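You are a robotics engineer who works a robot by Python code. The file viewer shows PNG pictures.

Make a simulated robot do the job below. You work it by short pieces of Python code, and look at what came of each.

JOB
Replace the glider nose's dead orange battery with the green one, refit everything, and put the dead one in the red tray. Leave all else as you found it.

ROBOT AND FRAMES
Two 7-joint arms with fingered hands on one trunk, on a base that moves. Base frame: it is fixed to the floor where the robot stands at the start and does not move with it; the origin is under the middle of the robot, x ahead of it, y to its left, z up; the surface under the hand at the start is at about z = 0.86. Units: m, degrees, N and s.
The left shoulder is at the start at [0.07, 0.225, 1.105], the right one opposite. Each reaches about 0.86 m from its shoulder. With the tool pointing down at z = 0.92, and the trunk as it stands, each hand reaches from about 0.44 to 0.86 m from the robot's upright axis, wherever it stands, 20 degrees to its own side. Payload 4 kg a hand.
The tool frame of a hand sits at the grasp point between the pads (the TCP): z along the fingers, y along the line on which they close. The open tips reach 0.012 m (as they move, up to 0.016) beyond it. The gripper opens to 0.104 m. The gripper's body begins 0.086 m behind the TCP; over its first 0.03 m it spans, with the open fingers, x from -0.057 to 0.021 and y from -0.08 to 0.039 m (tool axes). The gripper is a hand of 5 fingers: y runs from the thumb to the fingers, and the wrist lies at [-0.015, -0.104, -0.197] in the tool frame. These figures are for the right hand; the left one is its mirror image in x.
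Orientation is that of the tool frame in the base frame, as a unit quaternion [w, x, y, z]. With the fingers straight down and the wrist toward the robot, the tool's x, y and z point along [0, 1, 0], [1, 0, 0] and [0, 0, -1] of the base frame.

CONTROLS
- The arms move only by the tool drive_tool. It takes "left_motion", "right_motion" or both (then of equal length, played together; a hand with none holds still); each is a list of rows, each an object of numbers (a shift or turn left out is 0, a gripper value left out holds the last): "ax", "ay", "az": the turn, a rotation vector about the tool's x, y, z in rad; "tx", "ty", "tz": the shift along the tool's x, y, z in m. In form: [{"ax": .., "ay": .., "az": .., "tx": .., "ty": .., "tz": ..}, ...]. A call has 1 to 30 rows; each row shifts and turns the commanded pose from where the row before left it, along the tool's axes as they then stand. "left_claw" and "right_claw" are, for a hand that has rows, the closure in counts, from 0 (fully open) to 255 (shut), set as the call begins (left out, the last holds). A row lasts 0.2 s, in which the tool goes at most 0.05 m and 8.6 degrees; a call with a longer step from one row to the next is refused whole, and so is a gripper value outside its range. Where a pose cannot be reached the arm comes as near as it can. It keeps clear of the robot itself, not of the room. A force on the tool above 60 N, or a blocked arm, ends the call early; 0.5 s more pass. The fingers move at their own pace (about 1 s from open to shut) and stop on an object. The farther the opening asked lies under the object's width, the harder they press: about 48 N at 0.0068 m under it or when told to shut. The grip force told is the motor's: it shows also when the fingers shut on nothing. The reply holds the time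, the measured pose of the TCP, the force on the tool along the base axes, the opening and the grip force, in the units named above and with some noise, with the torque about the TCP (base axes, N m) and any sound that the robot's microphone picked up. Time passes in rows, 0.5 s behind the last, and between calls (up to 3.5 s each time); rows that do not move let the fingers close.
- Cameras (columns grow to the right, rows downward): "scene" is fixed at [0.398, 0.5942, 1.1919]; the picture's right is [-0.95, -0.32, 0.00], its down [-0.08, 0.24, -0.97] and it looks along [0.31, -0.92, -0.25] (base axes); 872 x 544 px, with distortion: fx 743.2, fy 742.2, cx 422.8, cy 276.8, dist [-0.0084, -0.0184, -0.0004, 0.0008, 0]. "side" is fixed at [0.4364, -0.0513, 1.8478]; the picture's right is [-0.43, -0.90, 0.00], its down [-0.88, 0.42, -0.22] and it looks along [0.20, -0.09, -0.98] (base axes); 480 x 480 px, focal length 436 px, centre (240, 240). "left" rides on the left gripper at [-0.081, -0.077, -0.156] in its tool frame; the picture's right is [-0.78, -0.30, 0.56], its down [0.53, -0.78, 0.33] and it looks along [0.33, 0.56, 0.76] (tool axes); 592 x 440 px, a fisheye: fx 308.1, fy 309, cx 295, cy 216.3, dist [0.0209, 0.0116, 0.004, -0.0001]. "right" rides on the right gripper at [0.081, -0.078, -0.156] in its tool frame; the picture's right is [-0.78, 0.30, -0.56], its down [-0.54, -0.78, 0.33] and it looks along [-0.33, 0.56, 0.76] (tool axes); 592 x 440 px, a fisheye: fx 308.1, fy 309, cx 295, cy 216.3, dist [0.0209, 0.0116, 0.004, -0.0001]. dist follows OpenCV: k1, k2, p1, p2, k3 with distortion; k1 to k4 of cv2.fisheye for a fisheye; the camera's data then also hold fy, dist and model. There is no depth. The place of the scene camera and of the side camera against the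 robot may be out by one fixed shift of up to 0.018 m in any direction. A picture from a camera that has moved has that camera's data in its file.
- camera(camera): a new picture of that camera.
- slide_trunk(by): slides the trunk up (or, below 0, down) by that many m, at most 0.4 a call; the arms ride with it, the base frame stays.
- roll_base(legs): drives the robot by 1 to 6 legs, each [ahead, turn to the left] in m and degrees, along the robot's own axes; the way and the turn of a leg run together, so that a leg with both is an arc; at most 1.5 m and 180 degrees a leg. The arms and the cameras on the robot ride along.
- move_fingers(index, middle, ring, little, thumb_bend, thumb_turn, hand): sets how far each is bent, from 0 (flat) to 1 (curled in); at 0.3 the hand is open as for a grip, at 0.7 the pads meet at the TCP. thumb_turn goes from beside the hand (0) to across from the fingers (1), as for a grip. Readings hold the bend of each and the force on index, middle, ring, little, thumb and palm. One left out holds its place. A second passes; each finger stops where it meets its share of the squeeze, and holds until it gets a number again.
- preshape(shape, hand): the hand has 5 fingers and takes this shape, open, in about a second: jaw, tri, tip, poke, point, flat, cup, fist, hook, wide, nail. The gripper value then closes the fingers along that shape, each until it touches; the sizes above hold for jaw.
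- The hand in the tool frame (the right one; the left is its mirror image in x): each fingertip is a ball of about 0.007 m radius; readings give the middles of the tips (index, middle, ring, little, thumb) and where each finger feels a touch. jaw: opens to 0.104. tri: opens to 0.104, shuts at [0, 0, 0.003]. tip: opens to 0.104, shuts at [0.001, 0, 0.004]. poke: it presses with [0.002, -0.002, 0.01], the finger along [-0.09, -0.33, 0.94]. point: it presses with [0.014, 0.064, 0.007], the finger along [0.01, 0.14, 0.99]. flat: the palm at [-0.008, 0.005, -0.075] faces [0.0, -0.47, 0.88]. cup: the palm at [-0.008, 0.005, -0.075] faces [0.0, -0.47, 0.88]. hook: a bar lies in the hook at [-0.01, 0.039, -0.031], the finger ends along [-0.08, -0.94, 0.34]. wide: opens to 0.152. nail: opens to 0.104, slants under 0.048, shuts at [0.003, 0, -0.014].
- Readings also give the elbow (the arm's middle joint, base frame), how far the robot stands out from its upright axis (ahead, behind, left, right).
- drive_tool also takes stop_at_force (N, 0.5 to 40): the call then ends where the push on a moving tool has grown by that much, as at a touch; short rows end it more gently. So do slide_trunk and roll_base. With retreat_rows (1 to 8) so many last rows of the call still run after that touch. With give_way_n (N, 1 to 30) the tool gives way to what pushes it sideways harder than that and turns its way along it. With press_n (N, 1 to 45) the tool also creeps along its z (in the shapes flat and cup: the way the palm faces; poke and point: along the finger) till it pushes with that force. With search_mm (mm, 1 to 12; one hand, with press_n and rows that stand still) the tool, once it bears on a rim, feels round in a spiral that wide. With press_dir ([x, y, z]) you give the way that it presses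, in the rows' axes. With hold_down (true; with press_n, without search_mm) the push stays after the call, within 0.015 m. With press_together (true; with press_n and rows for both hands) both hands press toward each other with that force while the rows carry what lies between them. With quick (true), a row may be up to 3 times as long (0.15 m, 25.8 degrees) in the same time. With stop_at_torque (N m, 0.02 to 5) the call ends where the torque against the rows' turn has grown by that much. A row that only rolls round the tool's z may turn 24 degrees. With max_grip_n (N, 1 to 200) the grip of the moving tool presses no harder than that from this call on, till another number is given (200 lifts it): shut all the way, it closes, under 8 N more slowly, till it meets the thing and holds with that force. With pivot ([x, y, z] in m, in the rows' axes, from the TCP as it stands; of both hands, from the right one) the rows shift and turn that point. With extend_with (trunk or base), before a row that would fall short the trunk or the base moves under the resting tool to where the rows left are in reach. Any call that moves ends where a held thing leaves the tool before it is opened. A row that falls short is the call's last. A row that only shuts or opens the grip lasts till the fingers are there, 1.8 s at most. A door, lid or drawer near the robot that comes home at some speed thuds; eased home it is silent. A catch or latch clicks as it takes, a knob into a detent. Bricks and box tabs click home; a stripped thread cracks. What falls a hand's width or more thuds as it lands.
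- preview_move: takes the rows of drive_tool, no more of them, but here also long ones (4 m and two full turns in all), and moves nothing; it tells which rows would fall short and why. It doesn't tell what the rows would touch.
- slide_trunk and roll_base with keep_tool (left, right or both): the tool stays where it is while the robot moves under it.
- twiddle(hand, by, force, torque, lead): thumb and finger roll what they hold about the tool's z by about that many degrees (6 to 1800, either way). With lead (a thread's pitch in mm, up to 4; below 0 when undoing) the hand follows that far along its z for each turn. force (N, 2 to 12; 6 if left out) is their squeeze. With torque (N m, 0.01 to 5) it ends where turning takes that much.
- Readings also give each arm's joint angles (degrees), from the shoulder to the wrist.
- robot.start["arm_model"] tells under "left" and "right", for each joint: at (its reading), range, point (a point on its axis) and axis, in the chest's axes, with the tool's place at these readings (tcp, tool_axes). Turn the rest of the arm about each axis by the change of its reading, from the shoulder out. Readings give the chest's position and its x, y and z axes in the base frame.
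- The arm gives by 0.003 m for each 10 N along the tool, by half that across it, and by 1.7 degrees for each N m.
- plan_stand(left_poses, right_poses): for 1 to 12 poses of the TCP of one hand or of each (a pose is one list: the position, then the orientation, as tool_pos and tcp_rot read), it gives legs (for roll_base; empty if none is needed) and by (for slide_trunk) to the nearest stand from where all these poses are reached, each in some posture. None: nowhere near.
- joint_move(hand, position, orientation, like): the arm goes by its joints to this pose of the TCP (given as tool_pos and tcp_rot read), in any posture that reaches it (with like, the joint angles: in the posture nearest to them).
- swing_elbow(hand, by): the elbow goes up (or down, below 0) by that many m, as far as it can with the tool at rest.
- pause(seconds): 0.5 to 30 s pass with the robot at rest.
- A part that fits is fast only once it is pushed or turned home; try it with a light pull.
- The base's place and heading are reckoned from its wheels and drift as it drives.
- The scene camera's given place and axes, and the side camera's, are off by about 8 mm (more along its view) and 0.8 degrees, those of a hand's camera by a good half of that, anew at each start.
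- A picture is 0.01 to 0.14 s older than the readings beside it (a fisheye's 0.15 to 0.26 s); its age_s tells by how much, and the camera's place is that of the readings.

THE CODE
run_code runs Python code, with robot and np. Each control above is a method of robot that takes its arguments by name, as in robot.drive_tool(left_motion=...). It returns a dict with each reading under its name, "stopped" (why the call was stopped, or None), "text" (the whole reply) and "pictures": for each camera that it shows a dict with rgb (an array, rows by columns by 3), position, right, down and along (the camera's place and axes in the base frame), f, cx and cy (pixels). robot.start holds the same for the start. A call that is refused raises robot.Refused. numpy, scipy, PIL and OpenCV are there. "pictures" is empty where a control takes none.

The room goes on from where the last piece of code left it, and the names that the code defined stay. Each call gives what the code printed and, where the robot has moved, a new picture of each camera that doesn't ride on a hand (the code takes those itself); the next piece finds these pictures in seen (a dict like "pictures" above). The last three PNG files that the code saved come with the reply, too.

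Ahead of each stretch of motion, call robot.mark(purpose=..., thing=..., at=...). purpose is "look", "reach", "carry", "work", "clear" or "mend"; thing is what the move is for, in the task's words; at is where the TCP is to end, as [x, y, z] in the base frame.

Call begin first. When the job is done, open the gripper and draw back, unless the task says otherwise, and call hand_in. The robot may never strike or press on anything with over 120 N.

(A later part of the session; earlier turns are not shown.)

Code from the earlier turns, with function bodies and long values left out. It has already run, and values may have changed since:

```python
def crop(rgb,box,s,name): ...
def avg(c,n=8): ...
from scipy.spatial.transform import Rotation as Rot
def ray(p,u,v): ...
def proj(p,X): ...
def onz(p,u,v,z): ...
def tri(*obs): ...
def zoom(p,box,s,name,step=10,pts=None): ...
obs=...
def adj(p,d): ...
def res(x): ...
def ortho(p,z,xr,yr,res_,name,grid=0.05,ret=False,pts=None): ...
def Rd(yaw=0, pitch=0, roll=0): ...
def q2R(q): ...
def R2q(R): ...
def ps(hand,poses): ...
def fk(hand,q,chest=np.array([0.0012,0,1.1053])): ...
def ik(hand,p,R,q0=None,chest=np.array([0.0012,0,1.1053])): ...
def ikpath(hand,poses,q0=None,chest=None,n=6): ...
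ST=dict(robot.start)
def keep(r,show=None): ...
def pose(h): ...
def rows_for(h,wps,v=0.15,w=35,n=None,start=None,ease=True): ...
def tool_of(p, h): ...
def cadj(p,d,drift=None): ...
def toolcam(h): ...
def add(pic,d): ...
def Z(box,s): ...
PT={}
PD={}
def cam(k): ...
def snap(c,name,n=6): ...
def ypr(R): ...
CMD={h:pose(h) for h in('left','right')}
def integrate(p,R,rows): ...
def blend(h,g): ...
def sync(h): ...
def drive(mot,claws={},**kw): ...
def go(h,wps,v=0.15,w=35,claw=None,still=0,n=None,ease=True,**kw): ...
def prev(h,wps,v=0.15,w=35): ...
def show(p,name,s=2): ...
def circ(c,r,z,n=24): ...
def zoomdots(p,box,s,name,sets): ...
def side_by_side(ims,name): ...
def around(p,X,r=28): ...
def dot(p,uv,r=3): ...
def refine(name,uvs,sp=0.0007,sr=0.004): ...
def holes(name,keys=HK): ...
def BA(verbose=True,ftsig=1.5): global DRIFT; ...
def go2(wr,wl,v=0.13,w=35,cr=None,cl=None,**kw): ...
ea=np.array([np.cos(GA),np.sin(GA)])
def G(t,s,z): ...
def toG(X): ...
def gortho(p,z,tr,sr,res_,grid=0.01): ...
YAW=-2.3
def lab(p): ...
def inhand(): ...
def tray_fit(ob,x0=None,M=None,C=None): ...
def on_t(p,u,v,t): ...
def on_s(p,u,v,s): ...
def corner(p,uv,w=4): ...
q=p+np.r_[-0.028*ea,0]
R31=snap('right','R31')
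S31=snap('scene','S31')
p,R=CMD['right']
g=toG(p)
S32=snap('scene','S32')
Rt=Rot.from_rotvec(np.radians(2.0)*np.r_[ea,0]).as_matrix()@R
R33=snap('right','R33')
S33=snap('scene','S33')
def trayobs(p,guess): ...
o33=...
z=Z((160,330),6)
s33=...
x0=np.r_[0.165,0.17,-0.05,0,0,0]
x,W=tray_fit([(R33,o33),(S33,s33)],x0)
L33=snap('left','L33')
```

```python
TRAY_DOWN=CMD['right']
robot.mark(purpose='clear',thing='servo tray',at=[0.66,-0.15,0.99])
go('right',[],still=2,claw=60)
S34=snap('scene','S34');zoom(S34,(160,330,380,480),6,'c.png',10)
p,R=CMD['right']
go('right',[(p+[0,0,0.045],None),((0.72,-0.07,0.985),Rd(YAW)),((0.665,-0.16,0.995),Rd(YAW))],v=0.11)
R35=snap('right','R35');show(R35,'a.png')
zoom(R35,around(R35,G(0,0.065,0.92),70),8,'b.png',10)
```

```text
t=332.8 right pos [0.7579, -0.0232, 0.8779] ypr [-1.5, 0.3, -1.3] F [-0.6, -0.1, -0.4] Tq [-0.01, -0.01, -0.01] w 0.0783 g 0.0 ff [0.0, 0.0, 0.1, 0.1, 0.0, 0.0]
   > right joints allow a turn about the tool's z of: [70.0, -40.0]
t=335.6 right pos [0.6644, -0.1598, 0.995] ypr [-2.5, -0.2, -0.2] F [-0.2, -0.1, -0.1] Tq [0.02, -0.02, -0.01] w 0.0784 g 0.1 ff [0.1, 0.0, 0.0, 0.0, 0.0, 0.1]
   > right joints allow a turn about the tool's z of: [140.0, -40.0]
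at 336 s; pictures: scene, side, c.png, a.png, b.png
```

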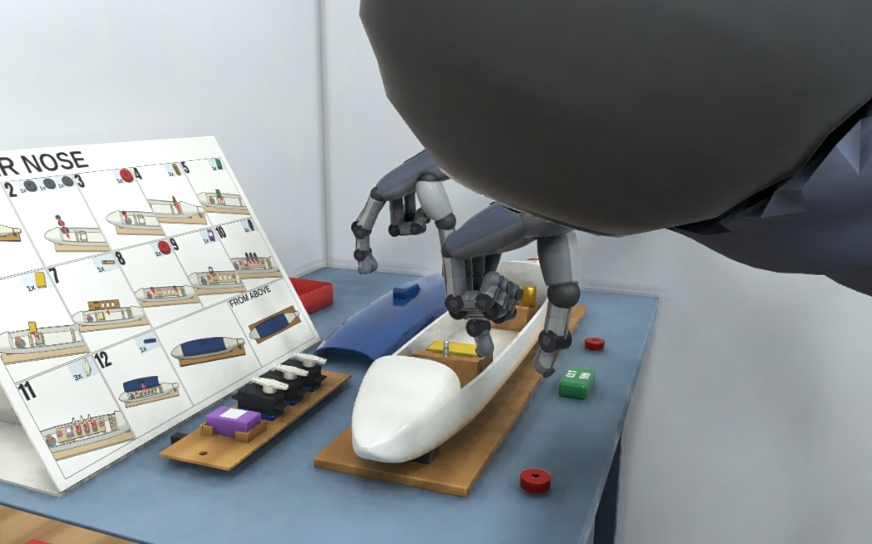

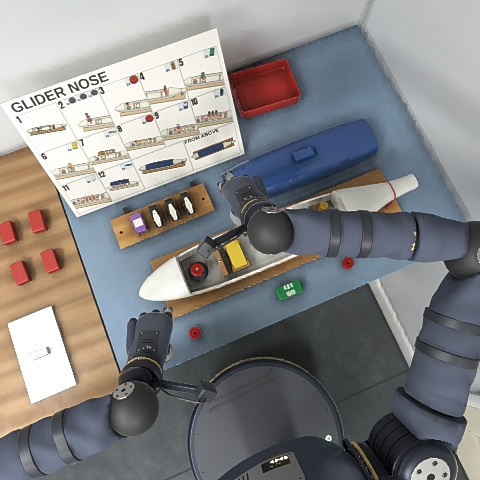

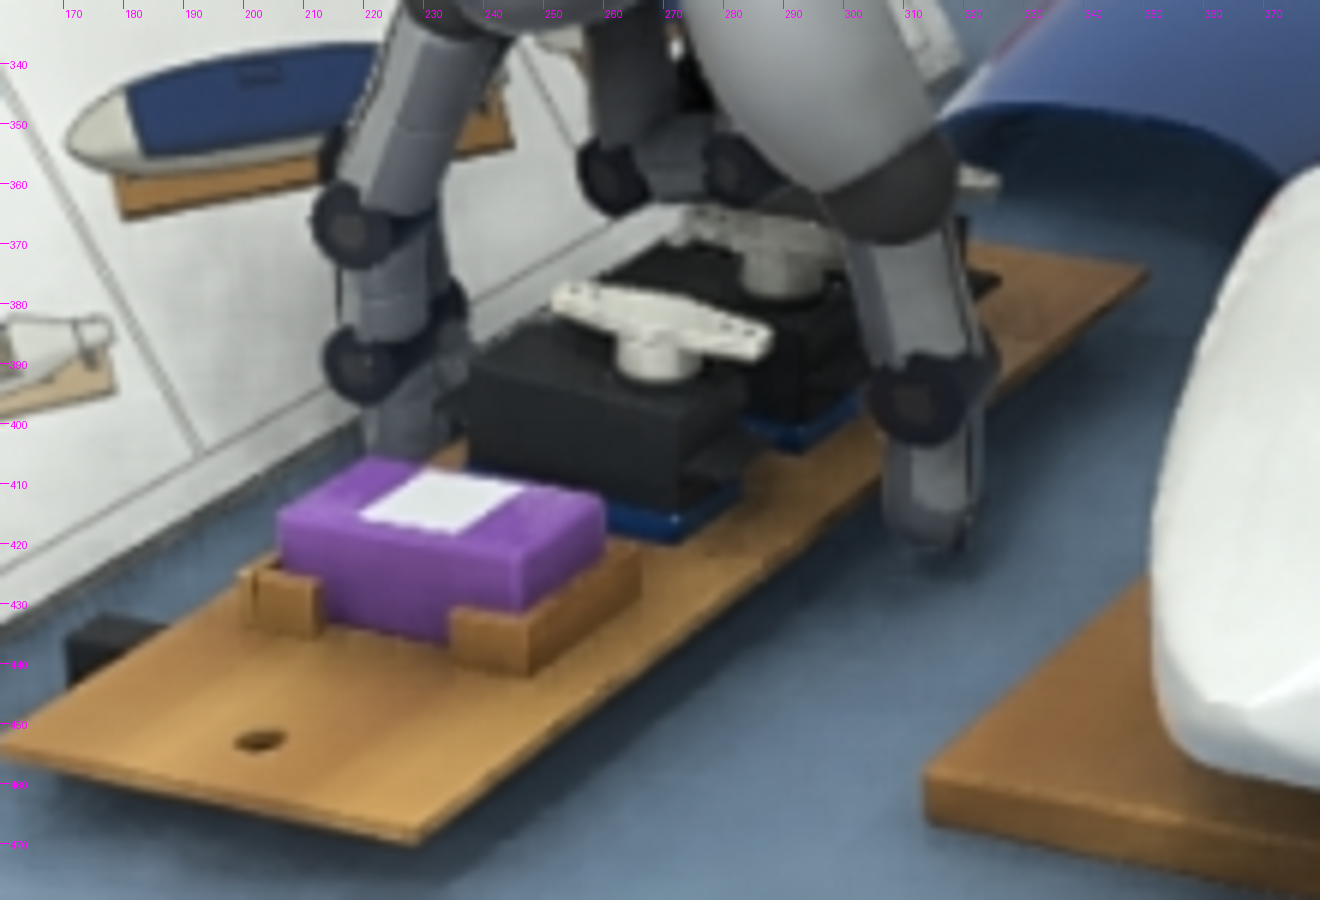

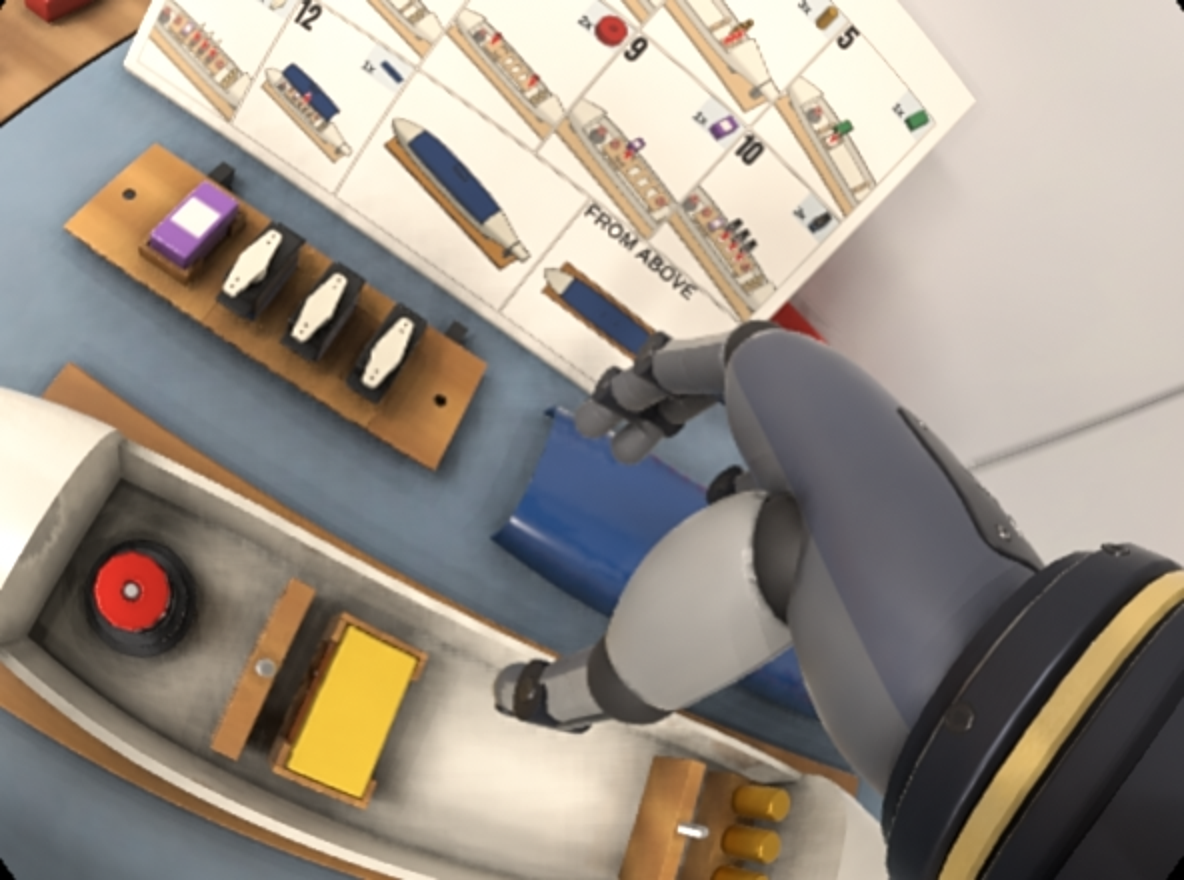

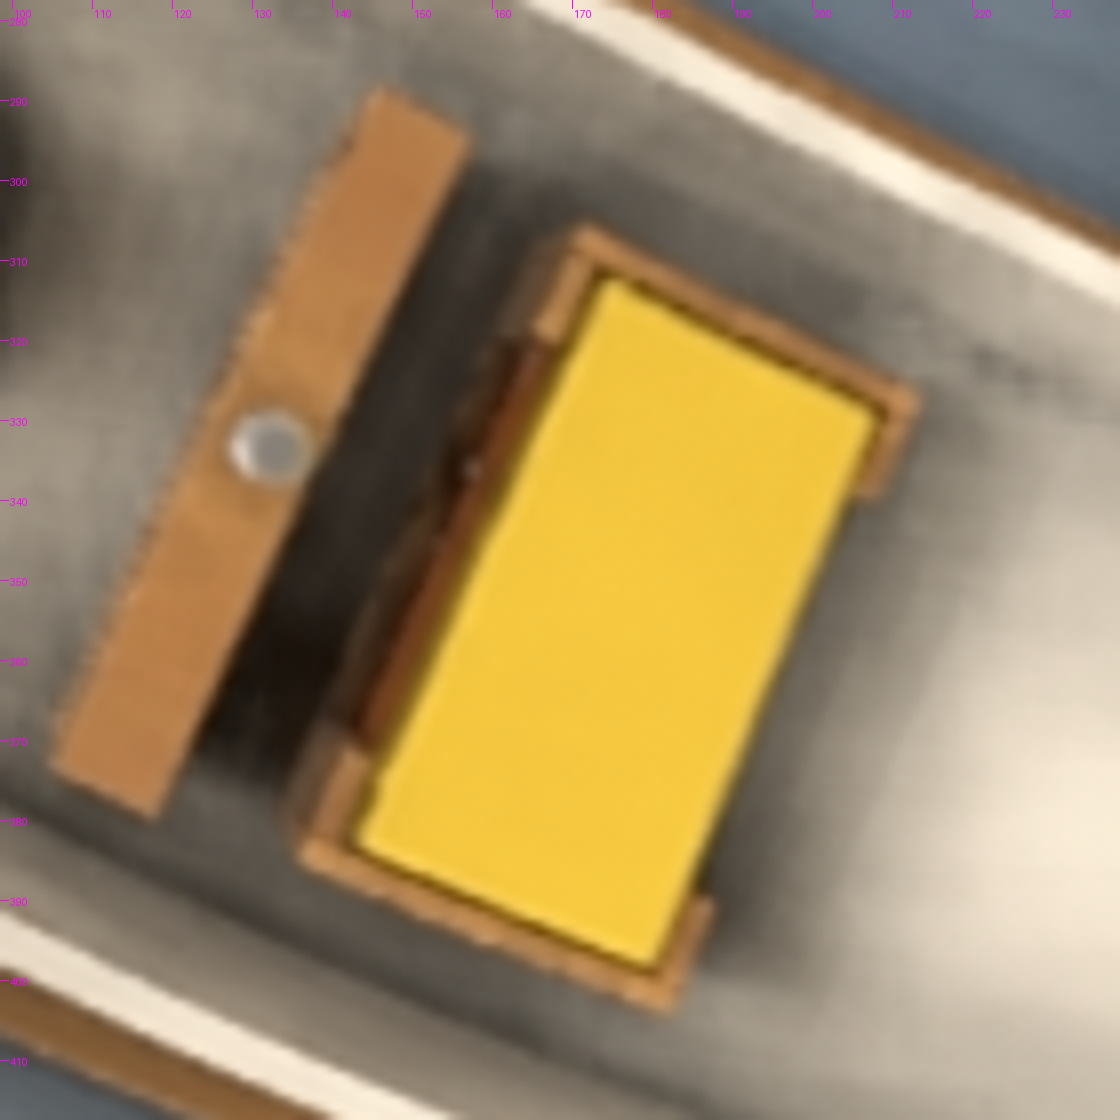

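```python
b=around(R35,G(0,0.065,0.92),70);z=Z(b,8)
add('R35',{'p_ff':z(604,276),'p_rf':z(880,416),'p_rn':z(654,968),'p_fn':z(353,842),'k_ff':z(583,222),'k_rf':z(923,393),'k_rn':z(674,1016),'k_fn':z(295,858),
 'bk_ff':z(378,85),'bk_rf':z(474,136),'bk_rn':z(157,824),'bk_fn':z(47,768),'nutF':z(277,448)})
add('R35',{'nutB':Z((0,0),2)(131,591),'nutR':Z((0,0),2)(702,832)})
z=Z((270,0),6)
add('L30',{'p_ff':z(497,496),'p_rf':z(592,380),'p_rn':z(850,455),'p_fn':z(757,590),'k_rn':z(881,452),'k_fn':z(765,615),'k_ff':z(483,514),'bk_ff':z(388,592),'bk_rf':z(420,551),'bk_rn':z(712,664),'bk_fn':z(680,712),'nutF':z(497,562),'nutB':z(327,843)})
S35=snap('scene','S35');zoom(S35,(400,320,510,385),12,'a.png',10)
BA([k for k in obs if k[:2] in('p_','k_','bk')]+['nutF','nutR','nutB'])
for k in obs:
    if k[:2] in('p_','k_','bk') and k in PT: print(k,toG(PT[k]))
gortho(cam('R35'),0.9235,(-0.05,0.05),(0.03,0.115),0.0001).save('b.png')
```

```text
cost 88.2 n 295 drift [-0.0024 -0.0004  0.0004]
side [ 0.0104  0.0066  0.0101  0.0051 -0.002  -0.0084]
scene [ 0.0158  0.0115  0.0216  0.0098 -0.0113 -0.0057]
left [ 0.0014 -0.0032  0.0026 -0.0049  0.0023  0.0035]
right [ 0.0025 -0.0012 -0.0023 -0.0071  0.0042 -0.0018]
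p_ff [ 0.6239 -0.1126  0.922 ] {}
p_rf [ 0.6228 -0.1426  0.9217] {}
p_rn [ 0.5655 -0.1407  0.921 ] {}
p_fn [ 0.5665 -0.1111  0.9194] {}
k_ff [ 0.6281 -0.1097  0.9182] {}
Traceback (most recent call last):
  File "code59", line 9, in <module>
    BA([k for k in obs if k[:2] in('p_','k_','bk')]+['nutF','nutR','nutB'])
    ~~^^^^^^^^^^^^^^^^^^^^^^^^^^^^^^^^^^^^^^^^^^^^^^^^^^^^^^^^^^^^^^^^^^^^^
KeyError: 'k_rf'
at 336 s; pictures: a.png
```

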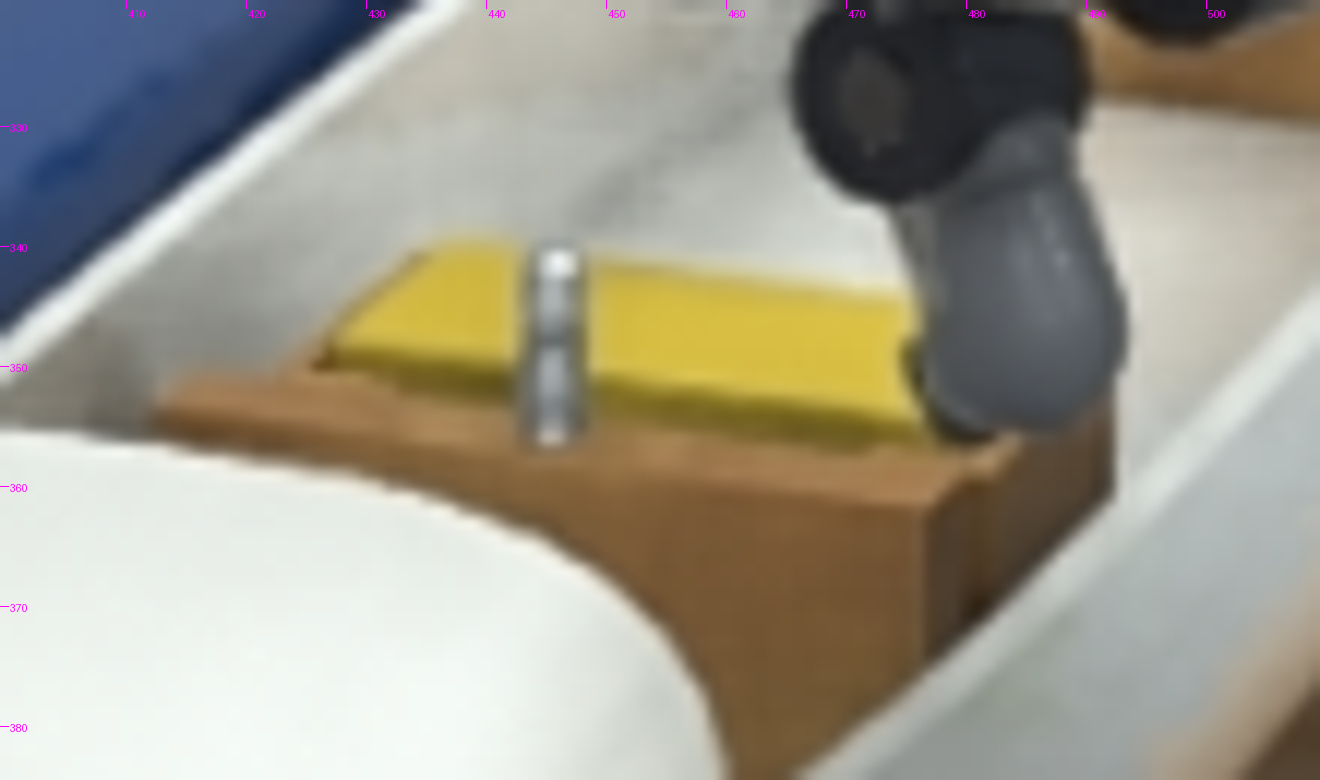

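```python
for k in obs:
    if (k[:2] in('p_','k_','bk') or k[:3]=='nut') and k in PT: print(k,toG(PT[k]))
R35=cam('R35');L30=cam('L30')
gortho(R35,0.9215,(-0.05,0.05),(0.03,0.115),0.0001).save('b.png')
z=Z((270,0),6)
print('pad bottom edge',on_s(L30,*z(620,555),0.0775),'pad top edge',on_s(L30,*z(625,538),0.0775),'batt bottom',on_s(L30,*z(640,622),0.0775))
# red tray
z=Z((0,0),2)
add('R5',{'rt_nl':z(484,215),'rt_fl':z(581,112),'rt_fr':z(751,268)})
add('R8',{'rt_nl':z(610,180),'rt_fl':z(666,112),'rt_fr':z(783,224),'rt_nr':z(768,288)})
add('R17',{'rt_nl':z(531,135),'rt_fl':z(592,78),'rt_fr':z(705,182),'rt_nr':z(688,225)})
zoom(cam('T'),(220,45,315,130),10,'a.png',10)
zoom(cam('R17'),(255,25,365,135),9,'c.png',10)
ch=np.array(ST['chest position']);print(ch,ST['right_joint angles'])
```

```text
nutR [-2.000e-04 -1.004e-01  9.389e-01]
nutF [-7.00e-04  9.98e-02  9.40e-01]
nutB [-0.0011  0.1518  0.9315]
p_ff [0.0279 0.078  0.922 ]
p_rf [0.0279 0.0481 0.9217]
p_rn [-0.0294  0.0477  0.921 ]
p_fn [-0.0296  0.0773  0.9194]
k_ff [0.032  0.0811 0.9182]
k_rn [-0.033   0.044   0.9196]
k_fn [-0.0333  0.0811  0.9188]
bk_ff [0.0331 0.1046 0.9235]
bk_rf [0.0334 0.0946 0.9233]
bk_rn [-0.0349  0.0944  0.924 ]
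bk_fn [-0.035   0.1045  0.9234]
pad bottom edge [0.0026 0.0775 0.9146] pad top edge [-0.0018  0.0775  0.9211] batt bottom [0.0089 0.0775 0.8922]
[ 9.0700e-02 -7.0000e-04  1.1045e+00] [112.0, 42.8, -102.2, 107.1, -108.3, 73.9, -109.6]
at 336 s; pictures: b.png, a.png, c.png
```

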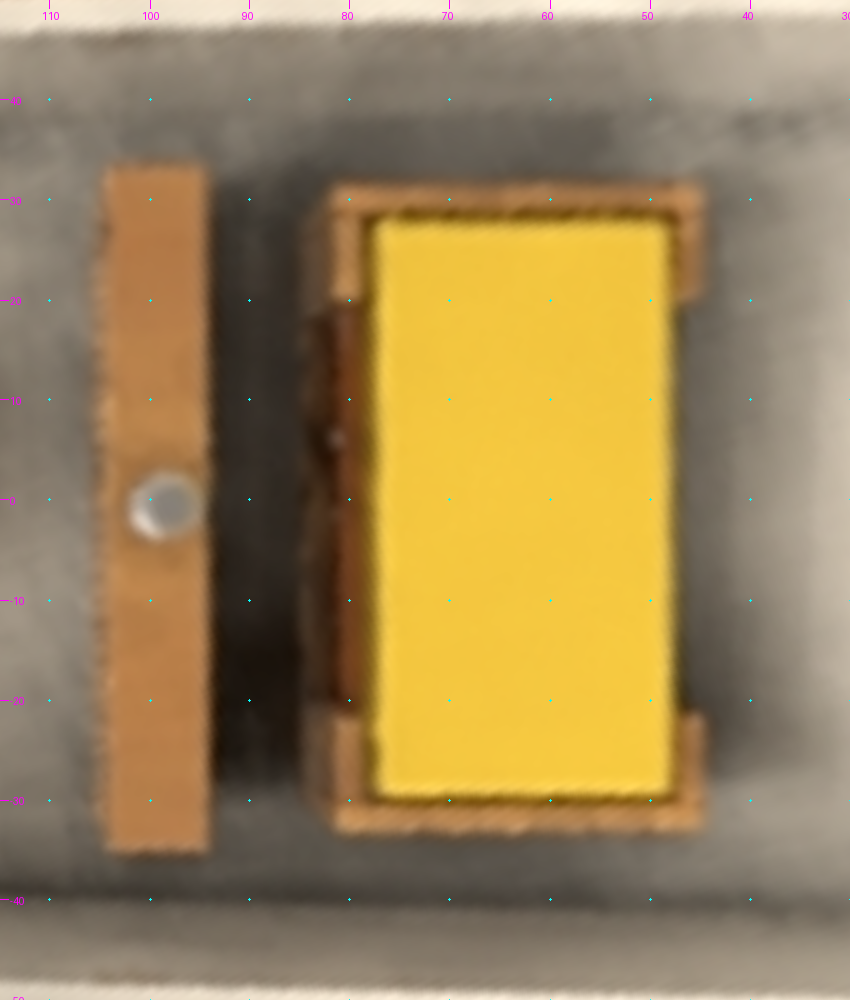

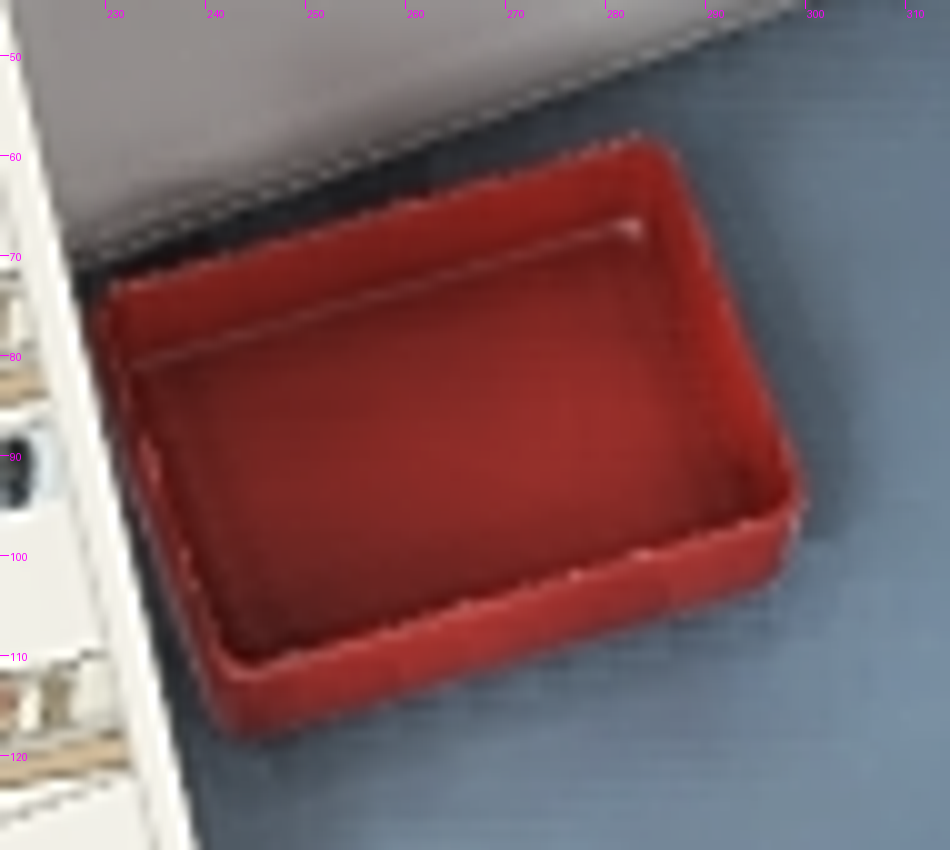

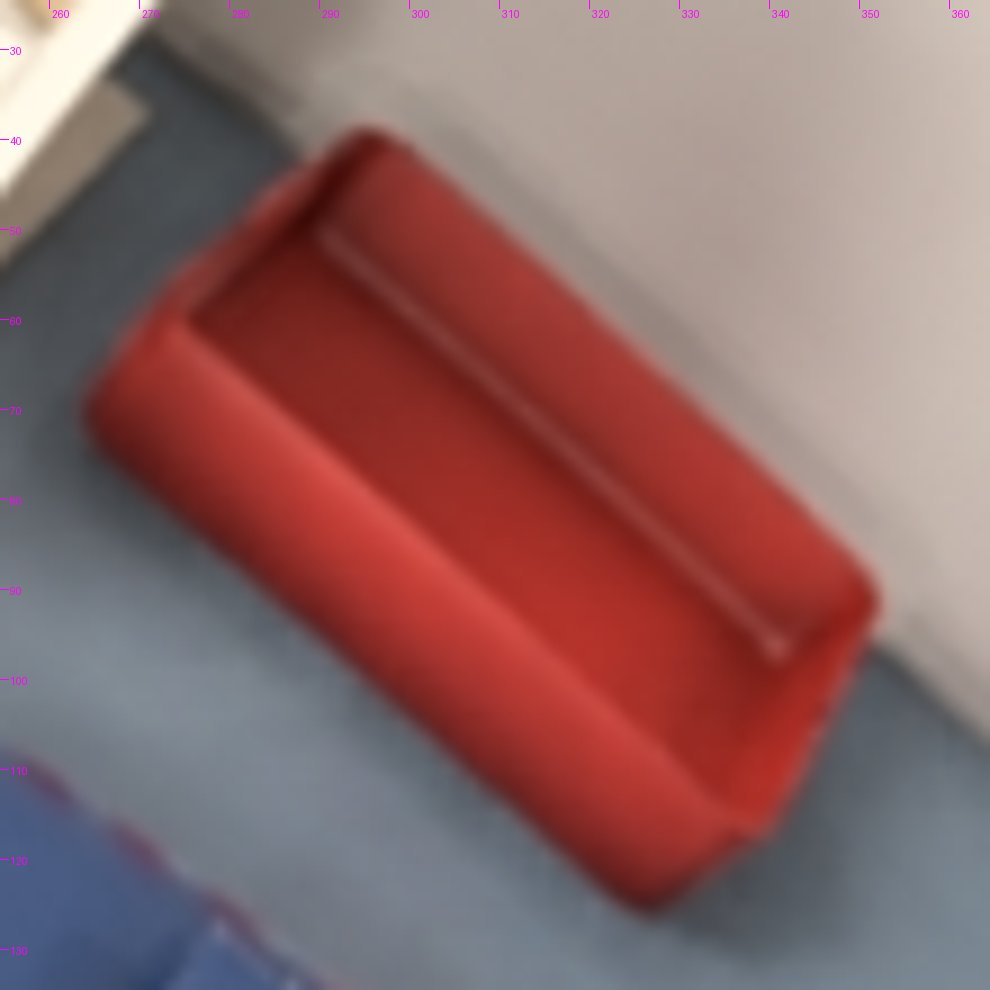

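```python
for k in['rt_nl','rt_fl','rt_fr','rt_nr']: obs.pop(k,None)
zt=Z((220,45),10);zr=Z((255,25),9);Tc=cam('T');R17=cam('R17')
RT={k:tri((Tc,*zt(*a)),(R17,*zr(*b))) for k,a,b in[('nl',(235,675),(175,308)),('fl',(95,293),(368,125)),('fr',(660,132),(885,597)),('nr',(805,505),(765,838))]}
print(RT)
Y90=YAW-90
print('left pad',ikpath('left',[(G(0,0.043,0.98),Rd(Y90)),(G(0,0.043,0.9215),Rd(Y90))],q0=ST['left_joint angles'],chest=ch))
seq=[((0.62,-0.31,1.03),Rd(YAW)),(G(0,0.043,0.98),Rd(Y90)),(G(0,0.043,0.911),Rd(Y90)),(G(0,0.043,0.98),Rd(Y90)),((0.92,-0.37,0.95),Rd(-25,20)),((0.95,-0.37,0.88),Rd(-25,20)),((0.50,-0.203,0.95),Rd(YAW)),((0.50,-0.203,0.874),Rd(YAW))]
for w_,o in zip(seq,ikpath('right',seq,q0=ST['right_joint angles'],chest=ch)): print(np.round(w_[0],3),o)
prev('right',seq[:3],v=0.2,w=40)
print(ST['right_bend'],ST['right_fingertips'],ST['left_bend'],ST['left_fingertips'])
```

```text
{'nl': (array([ 0.9028, -0.2881,  0.8969]), [0.0013, 0.0013]), 'fl': (array([ 1.0118, -0.3   ,  0.8921]), [0.0001, 0.0001]), 'fr': (array([ 0.994 , -0.4459,  0.8919]), [0.0012, 0.0012]), 'nr': (array([ 0.8858, -0.4308,  0.8963]), [0.0012, 0.0012])}
left pad [([92.6, 5.6, -80.6, 75.3, 104.7, -65.9, -24.2], 0.0, [0.49, 0.237, 1.123]), ([87.5, 6.3, -83.9, 76.8, 101.2, -61.1, -25.3], 0.0, [0.49, 0.241, 1.092])]
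[ 0.62 -0.31  1.03] ([118.1, 67.9, -100.9, 113.0, -101.8, 74.9, -131.0], 0.0, [0.288, -0.524, 1.168])
[ 0.595 -0.147  0.98 ] ([113.1, 19.9, -107.5, 93.6, -81.3, 115.0, -20.9], 0.0, [0.454, -0.32, 1.223])
[ 0.595 -0.147  0.911] ([106.9, 19.4, -111.2, 95.1, -85.7, 109.2, -17.4], 0.0, [0.466, -0.317, 1.19])
[ 0.595 -0.147  0.98 ] ([113.2, 19.9, -107.7, 93.6, -81.1, 114.9, -21.0], 0.0, [0.454, -0.32, 1.224])
[ 0.92 -0.37  0.95] ([100.2, 26.7, -120.9, 43.4, -115.0, 40.5, -115.0], 0.0, [0.46, -0.358, 1.148])
[ 0.95 -0.37  0.88] ([84.6, 11.0, -114.8, 7.2, -99.7, 30.8, -137.8], 1.94, [0.486, -0.271, 1.066])
[ 0.5   -0.203  0.95 ] ([122.6, 62.2, -114.3, 143.6, -114.6, 76.8, -93.1], 0.0, [0.308, -0.509, 1.189])
[ 0.5   -0.203  0.874] ([72.7, 64.1, -80.0, 143.9, -135.5, 86.9, -98.7], 0.0, [0.316, -0.514, 1.06])
every row is in reach
right fingertips at the last pose, as now bent (base frame): [[0.601, -0.193, 0.907], [0.583, -0.192, 0.907], [0.57, -0.137, 0.966], [0.558, -0.136, 0.973], [0.596, -0.097, 0.908]]
[0.4, 0.39, 0.95, 0.97, 0.4, 0.99] [[0.0089, 0.0478, 0.0038], [-0.0085, 0.0467, 0.0042], [-0.0249, -0.0064, -0.0551], [-0.0371, -0.008, -0.0622], [0.0004, -0.0483, 0.0035]] [0.54, 0.93, 0.95, 0.96, 0.55, 1.0] [[0.0004, 0.0277, 0.0043], [0.0096, -0.0028, -0.0473], [0.0246, -0.0068, -0.0557], [0.0368, -0.0078, -0.0623], [-0.0006, -0.028, 0.0023]]
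at 336 s; pictures: scene, side
```

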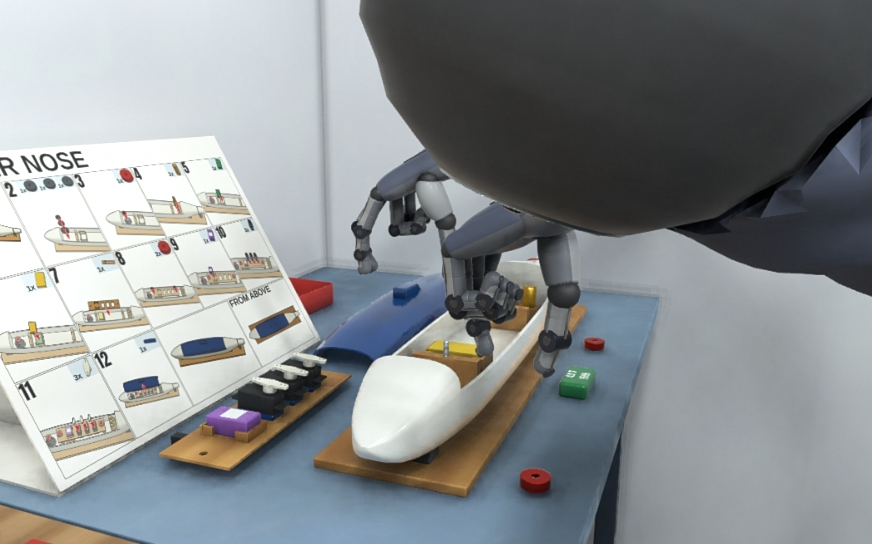

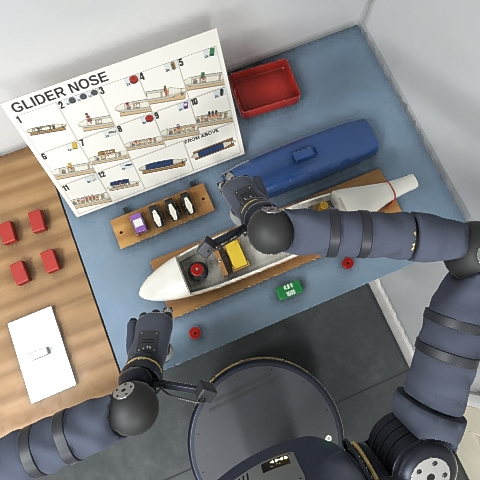

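```python
robot.mark(purpose='reach',thing='yellow pad',at=list(G(-0.0008,0.0428,0.9215)))
keep(robot.preshape(shape='tri',hand='left'),'left')
keep(robot.move_fingers(index=0.68,middle=0.68,thumb_bend=0.44,hand='left'),'left')
print(ST['left_bend'],ST['left_fingertips'])
go2([((0.62,-0.26,1.015),Rd(YAW)),((0.59,-0.32,1.02),Rd(YAW))],[((0.54,-0.03,1.0),Rd(-55)),(G(-0.0008,0.05,0.98),Rd(Y90)),(G(-0.0008,0.0428,0.952),Rd(Y90))],v=0.11,w=32)
print(ST['left_bend'],ST['left_fingertips'],toG(pose('left')[0]))
L36=snap('left','L36');R36=snap('right','R36');show(L36,'a.png')
def tips(h):
    tp,tR=pose(h);return tp+np.array(ST[h+'_fingertips'])@tR.T
print([toG(x).tolist() for x in tips('left')])
PADK=[k for k in PT if k[:2] in('p_','k_','bk')]+['nutF']
zoom(L36,(230,180,420,400),5,'b.png',10,pts=list(proj(L36,tips('left')))+list(proj(L36,[PT[k] for k in PADK])))
zoom(R36,(0,40,170,220),6,'c.png',10,pts=list(proj(R36,tips('left')))+list(proj(R36,[PT[k] for k in PADK])))
```

```text
t=336.5 left pos [0.4981, 0.0611, 0.9907] ypr [-24.5, -0.1, -0.1] F [0.3, -0.3, 0.7] Tq [0.01, -0.03, 0.02] w 0.0938 g 0.0 ff [0.0, 0.0, 0.1, 0.0, 0.1, 0.0]
t=337.8 left pos [0.4981, 0.0611, 0.9907] ypr [-24.5, -0.1, -0.1] F [0.0, 0.2, -0.4] Tq [0.03, 0.01, -0.04] w 0.0738 g 0.1 ff [0.0, 0.0, 0.0, 0.0, 0.0, 0.0]
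[0.43, 0.42, 0.95, 0.96, 0.4, 0.97] [[-0.0098, 0.0392, 0.0074], [0.0126, 0.0432, 0.0059], [0.0246, -0.0068, -0.0557], [0.0368, -0.0078, -0.0623], [-0.0021, -0.049, 0.0027]]
t=340.9 right pos [0.5879, -0.3191, 1.0211] ypr [-2.5, -0.2, -0.1] F [0.1, 0.1, 0.0] Tq [0.0, 0.0, 0.0] w 0.0784 g 0.0 ff [0.1, 0.0, 0.0, 0.0, 0.0, 0.0]
   > left joints allow a turn about the tool's z of: [60.0, -130.0]
   > right joints allow a turn about the tool's z of: [320.0, -30.0]
t=340.9 left pos [0.5942, -0.1477, 0.9529] ypr [-91.8, 0.0, -0.1] F [-1.0, -0.7, -0.6] Tq [0.04, -0.02, 0.02] w 0.037 g 0.0 ff [0.1, 0.1, 0.0, 0.1, 0.0, 0.1]
   > left joints allow a turn about the tool's z of: [60.0, -130.0]
   > right joints allow a turn about the tool's z of: [320.0, -30.0]
[0.67, 0.68, 0.95, 0.96, 0.48, 0.98] [[-0.0054, 0.0099, 0.0033], [0.0105, 0.0099, 0.0042], [0.0246, -0.0068, -0.0557], [0.0368, -0.0078, -0.0623], [-0.0025, -0.0422, 0.0028]] [-4.000e-04  4.180e-02  9.529e-01]
[[-0.0058, 0.0319, 0.9496], [0.0101, 0.032, 0.9487], [0.0242, 0.0488, 1.0086], [0.0364, 0.0499, 1.0151], [-0.0033, 0.084, 0.9501]]
at 341 s; pictures: scene, side, a.png, b.png, c.png
```

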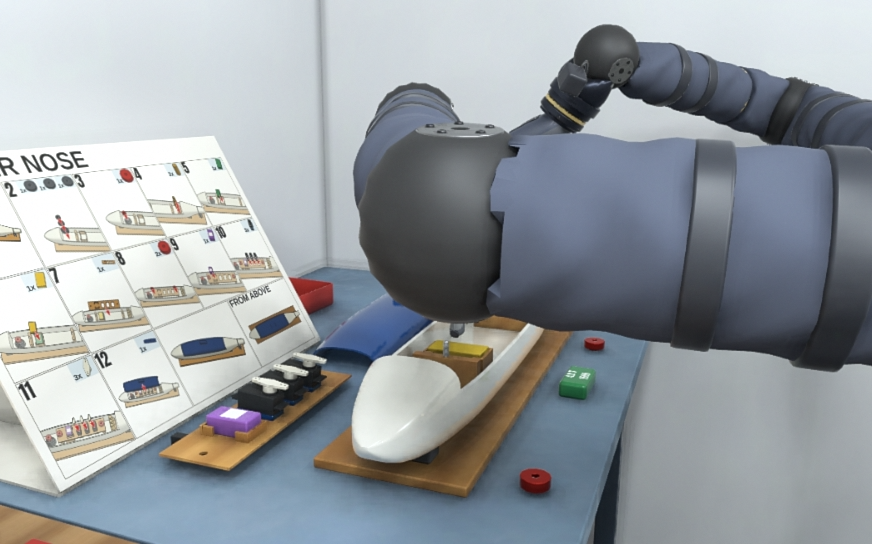

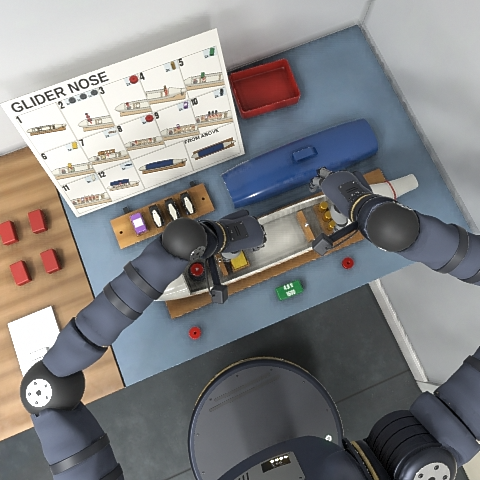

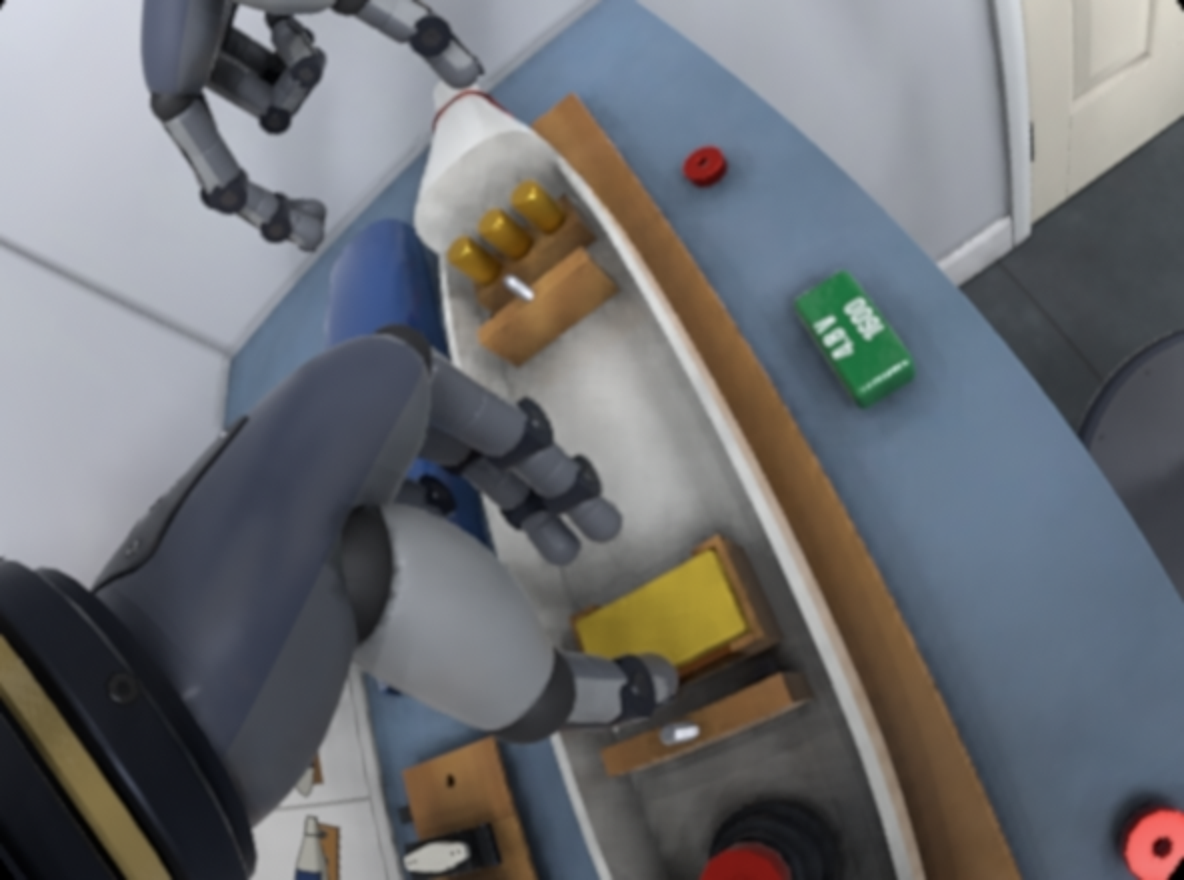

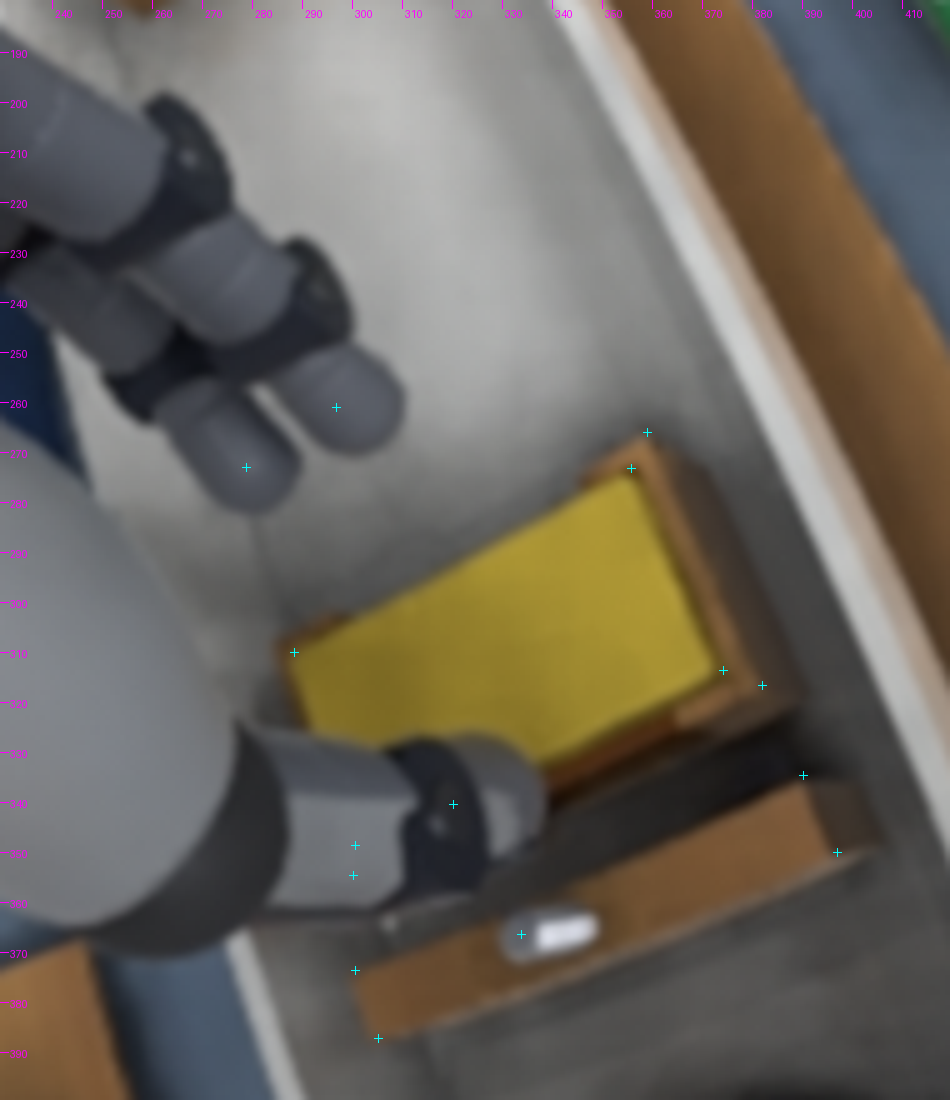

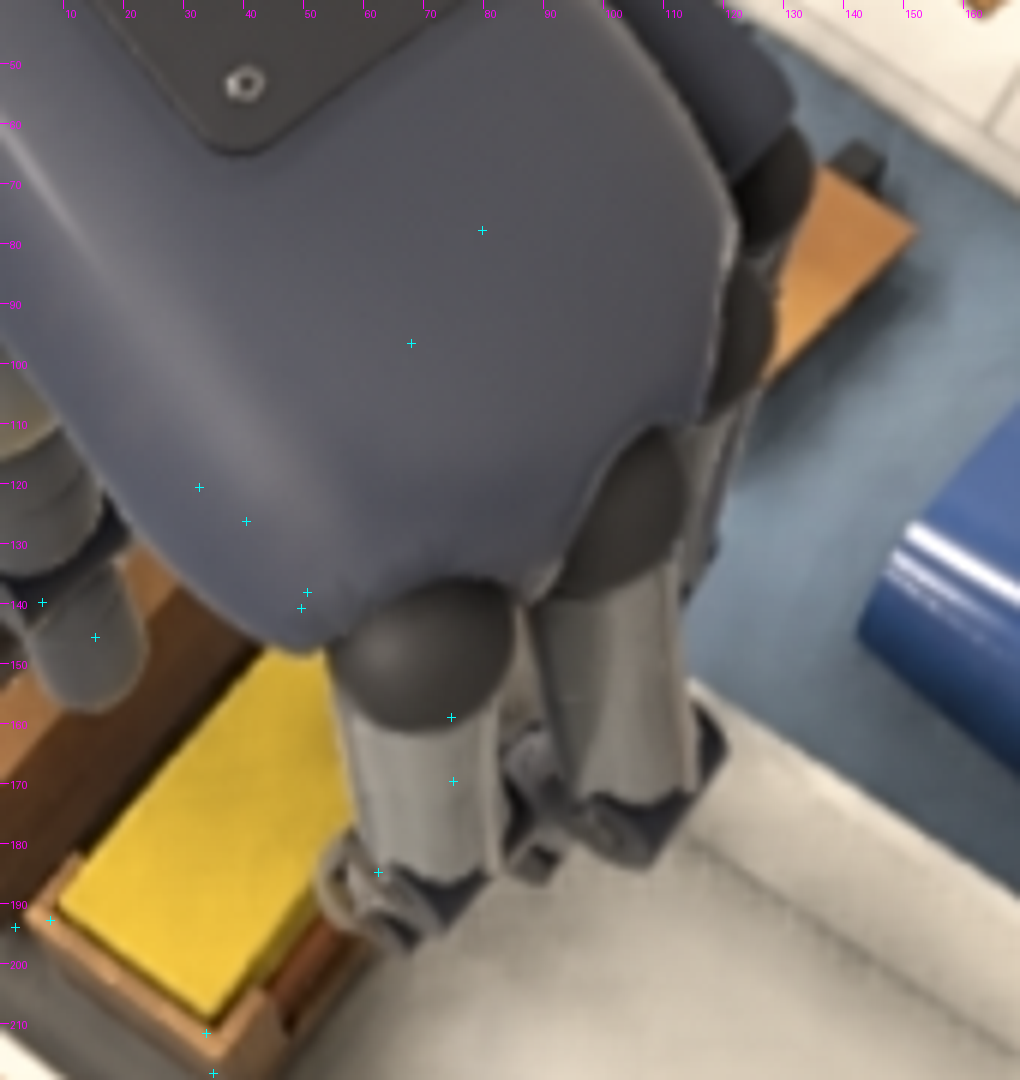

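```python
z=Z((230,180),5)
add('L36',{'p_rn':z(629,472),'p_fn':z(716,672),'p_rf':z(287,653),'k_rn':z(642,434),'bk_rn':z(803,782),'bk_fn':z(833,853),'bk_rf':z(351,978),'bk_ff':z(375,1043),'nutF':z(517,937)})
add('L36',{'nutR':Z((0,0),2)(510,281)})
z=Z((0,40),6)
add('R36',{'p_fn':z(56,903),'p_rn':z(210,1019),'k_rn':z(218,1063),'k_fn':z(23,915)})
BA(False)
for k in obs:
    if (k[:2] in('p_','k_','bk') or k[:3]=='nut') and k in PT: print(k,toG(PT[k]))
print(PD['L36'].round(4),PD['R36'].round(4))
```

```text
cost 93.0 n 323 drift [-0.0023 -0.0003  0.0004]
side [ 0.0094  0.0065  0.01    0.0051 -0.001  -0.0083]
scene [ 0.0154  0.0123  0.0216  0.0108 -0.011  -0.0061]
left [ 0.0011 -0.0031  0.0031 -0.0046  0.0038  0.003 ]
right [ 0.0024 -0.0015 -0.0025 -0.0081  0.0047 -0.0026]
nutR [-2.000e-04 -1.004e-01  9.393e-01]
nutF [-5.000e-04  1.000e-01  9.399e-01]
nutB [-9.000e-04  1.520e-01  9.317e-01]
p_ff [0.0281 0.0783 0.9223]
p_rf [0.0281 0.0483 0.9221]
p_rn [-0.0292  0.0482  0.9213]
p_fn [-0.0292  0.0775  0.9202]
k_ff [0.0322 0.0814 0.9185]
k_rn [-0.0328  0.0442  0.9198]
k_fn [-0.0329  0.0813  0.9189]
bk_ff [0.0332 0.1049 0.9236]
bk_rf [0.0335 0.0952 0.9236]
bk_rn [-0.0348  0.0949  0.9243]
bk_fn [-0.0347  0.1046  0.9236]
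[ 0.0002  0.0001  0.0003 -0.0007  0.0012 -0.    ] [-0.0002  0.0005 -0.0002 -0.0013 -0.0014 -0.0019]
at 341 s; pictures: none, as the robot has not moved
```

```python
go('left',[(G(-0.0008,0.0438,0.94),Rd(Y90)),(G(-0.0008,0.0438,0.9218),Rd(Y90))],v=0.02,stop_at_force=3)
print([toG(x).tolist() for x in tips('left')])
L37=snap('left','L37');R37=snap('right','R37')
zoom(L37,(230,180,420,400),5,'b.png',10,pts=list(proj(L37,tips('left')))+list(proj(L37,[PT[k] for k in PADK])))
zoom(R37,(0,80,170,240),6,'c.png',10)
```

```text
t=343.0 left pos [0.5937, -0.1439, 0.9226] ypr [-92.3, 0.0, -0.1] F [-0.3, -0.7, 0.2] Tq [0.02, 0.04, 0.05] w 0.0373 g 0.3 ff [0.1, 0.0, 0.1, 0.0, 0.9, 0.0]
   > left joints allow a turn about the tool's z of: [60.0, -140.0]
[[-0.0065, 0.0357, 0.9193], [0.0094, 0.0357, 0.9184], [0.0236, 0.0524, 0.9783], [0.0358, 0.0534, 0.9848], [-0.0036, 0.0878, 0.9198]]
at 343 s; pictures: scene, side, b.png, c.png
```

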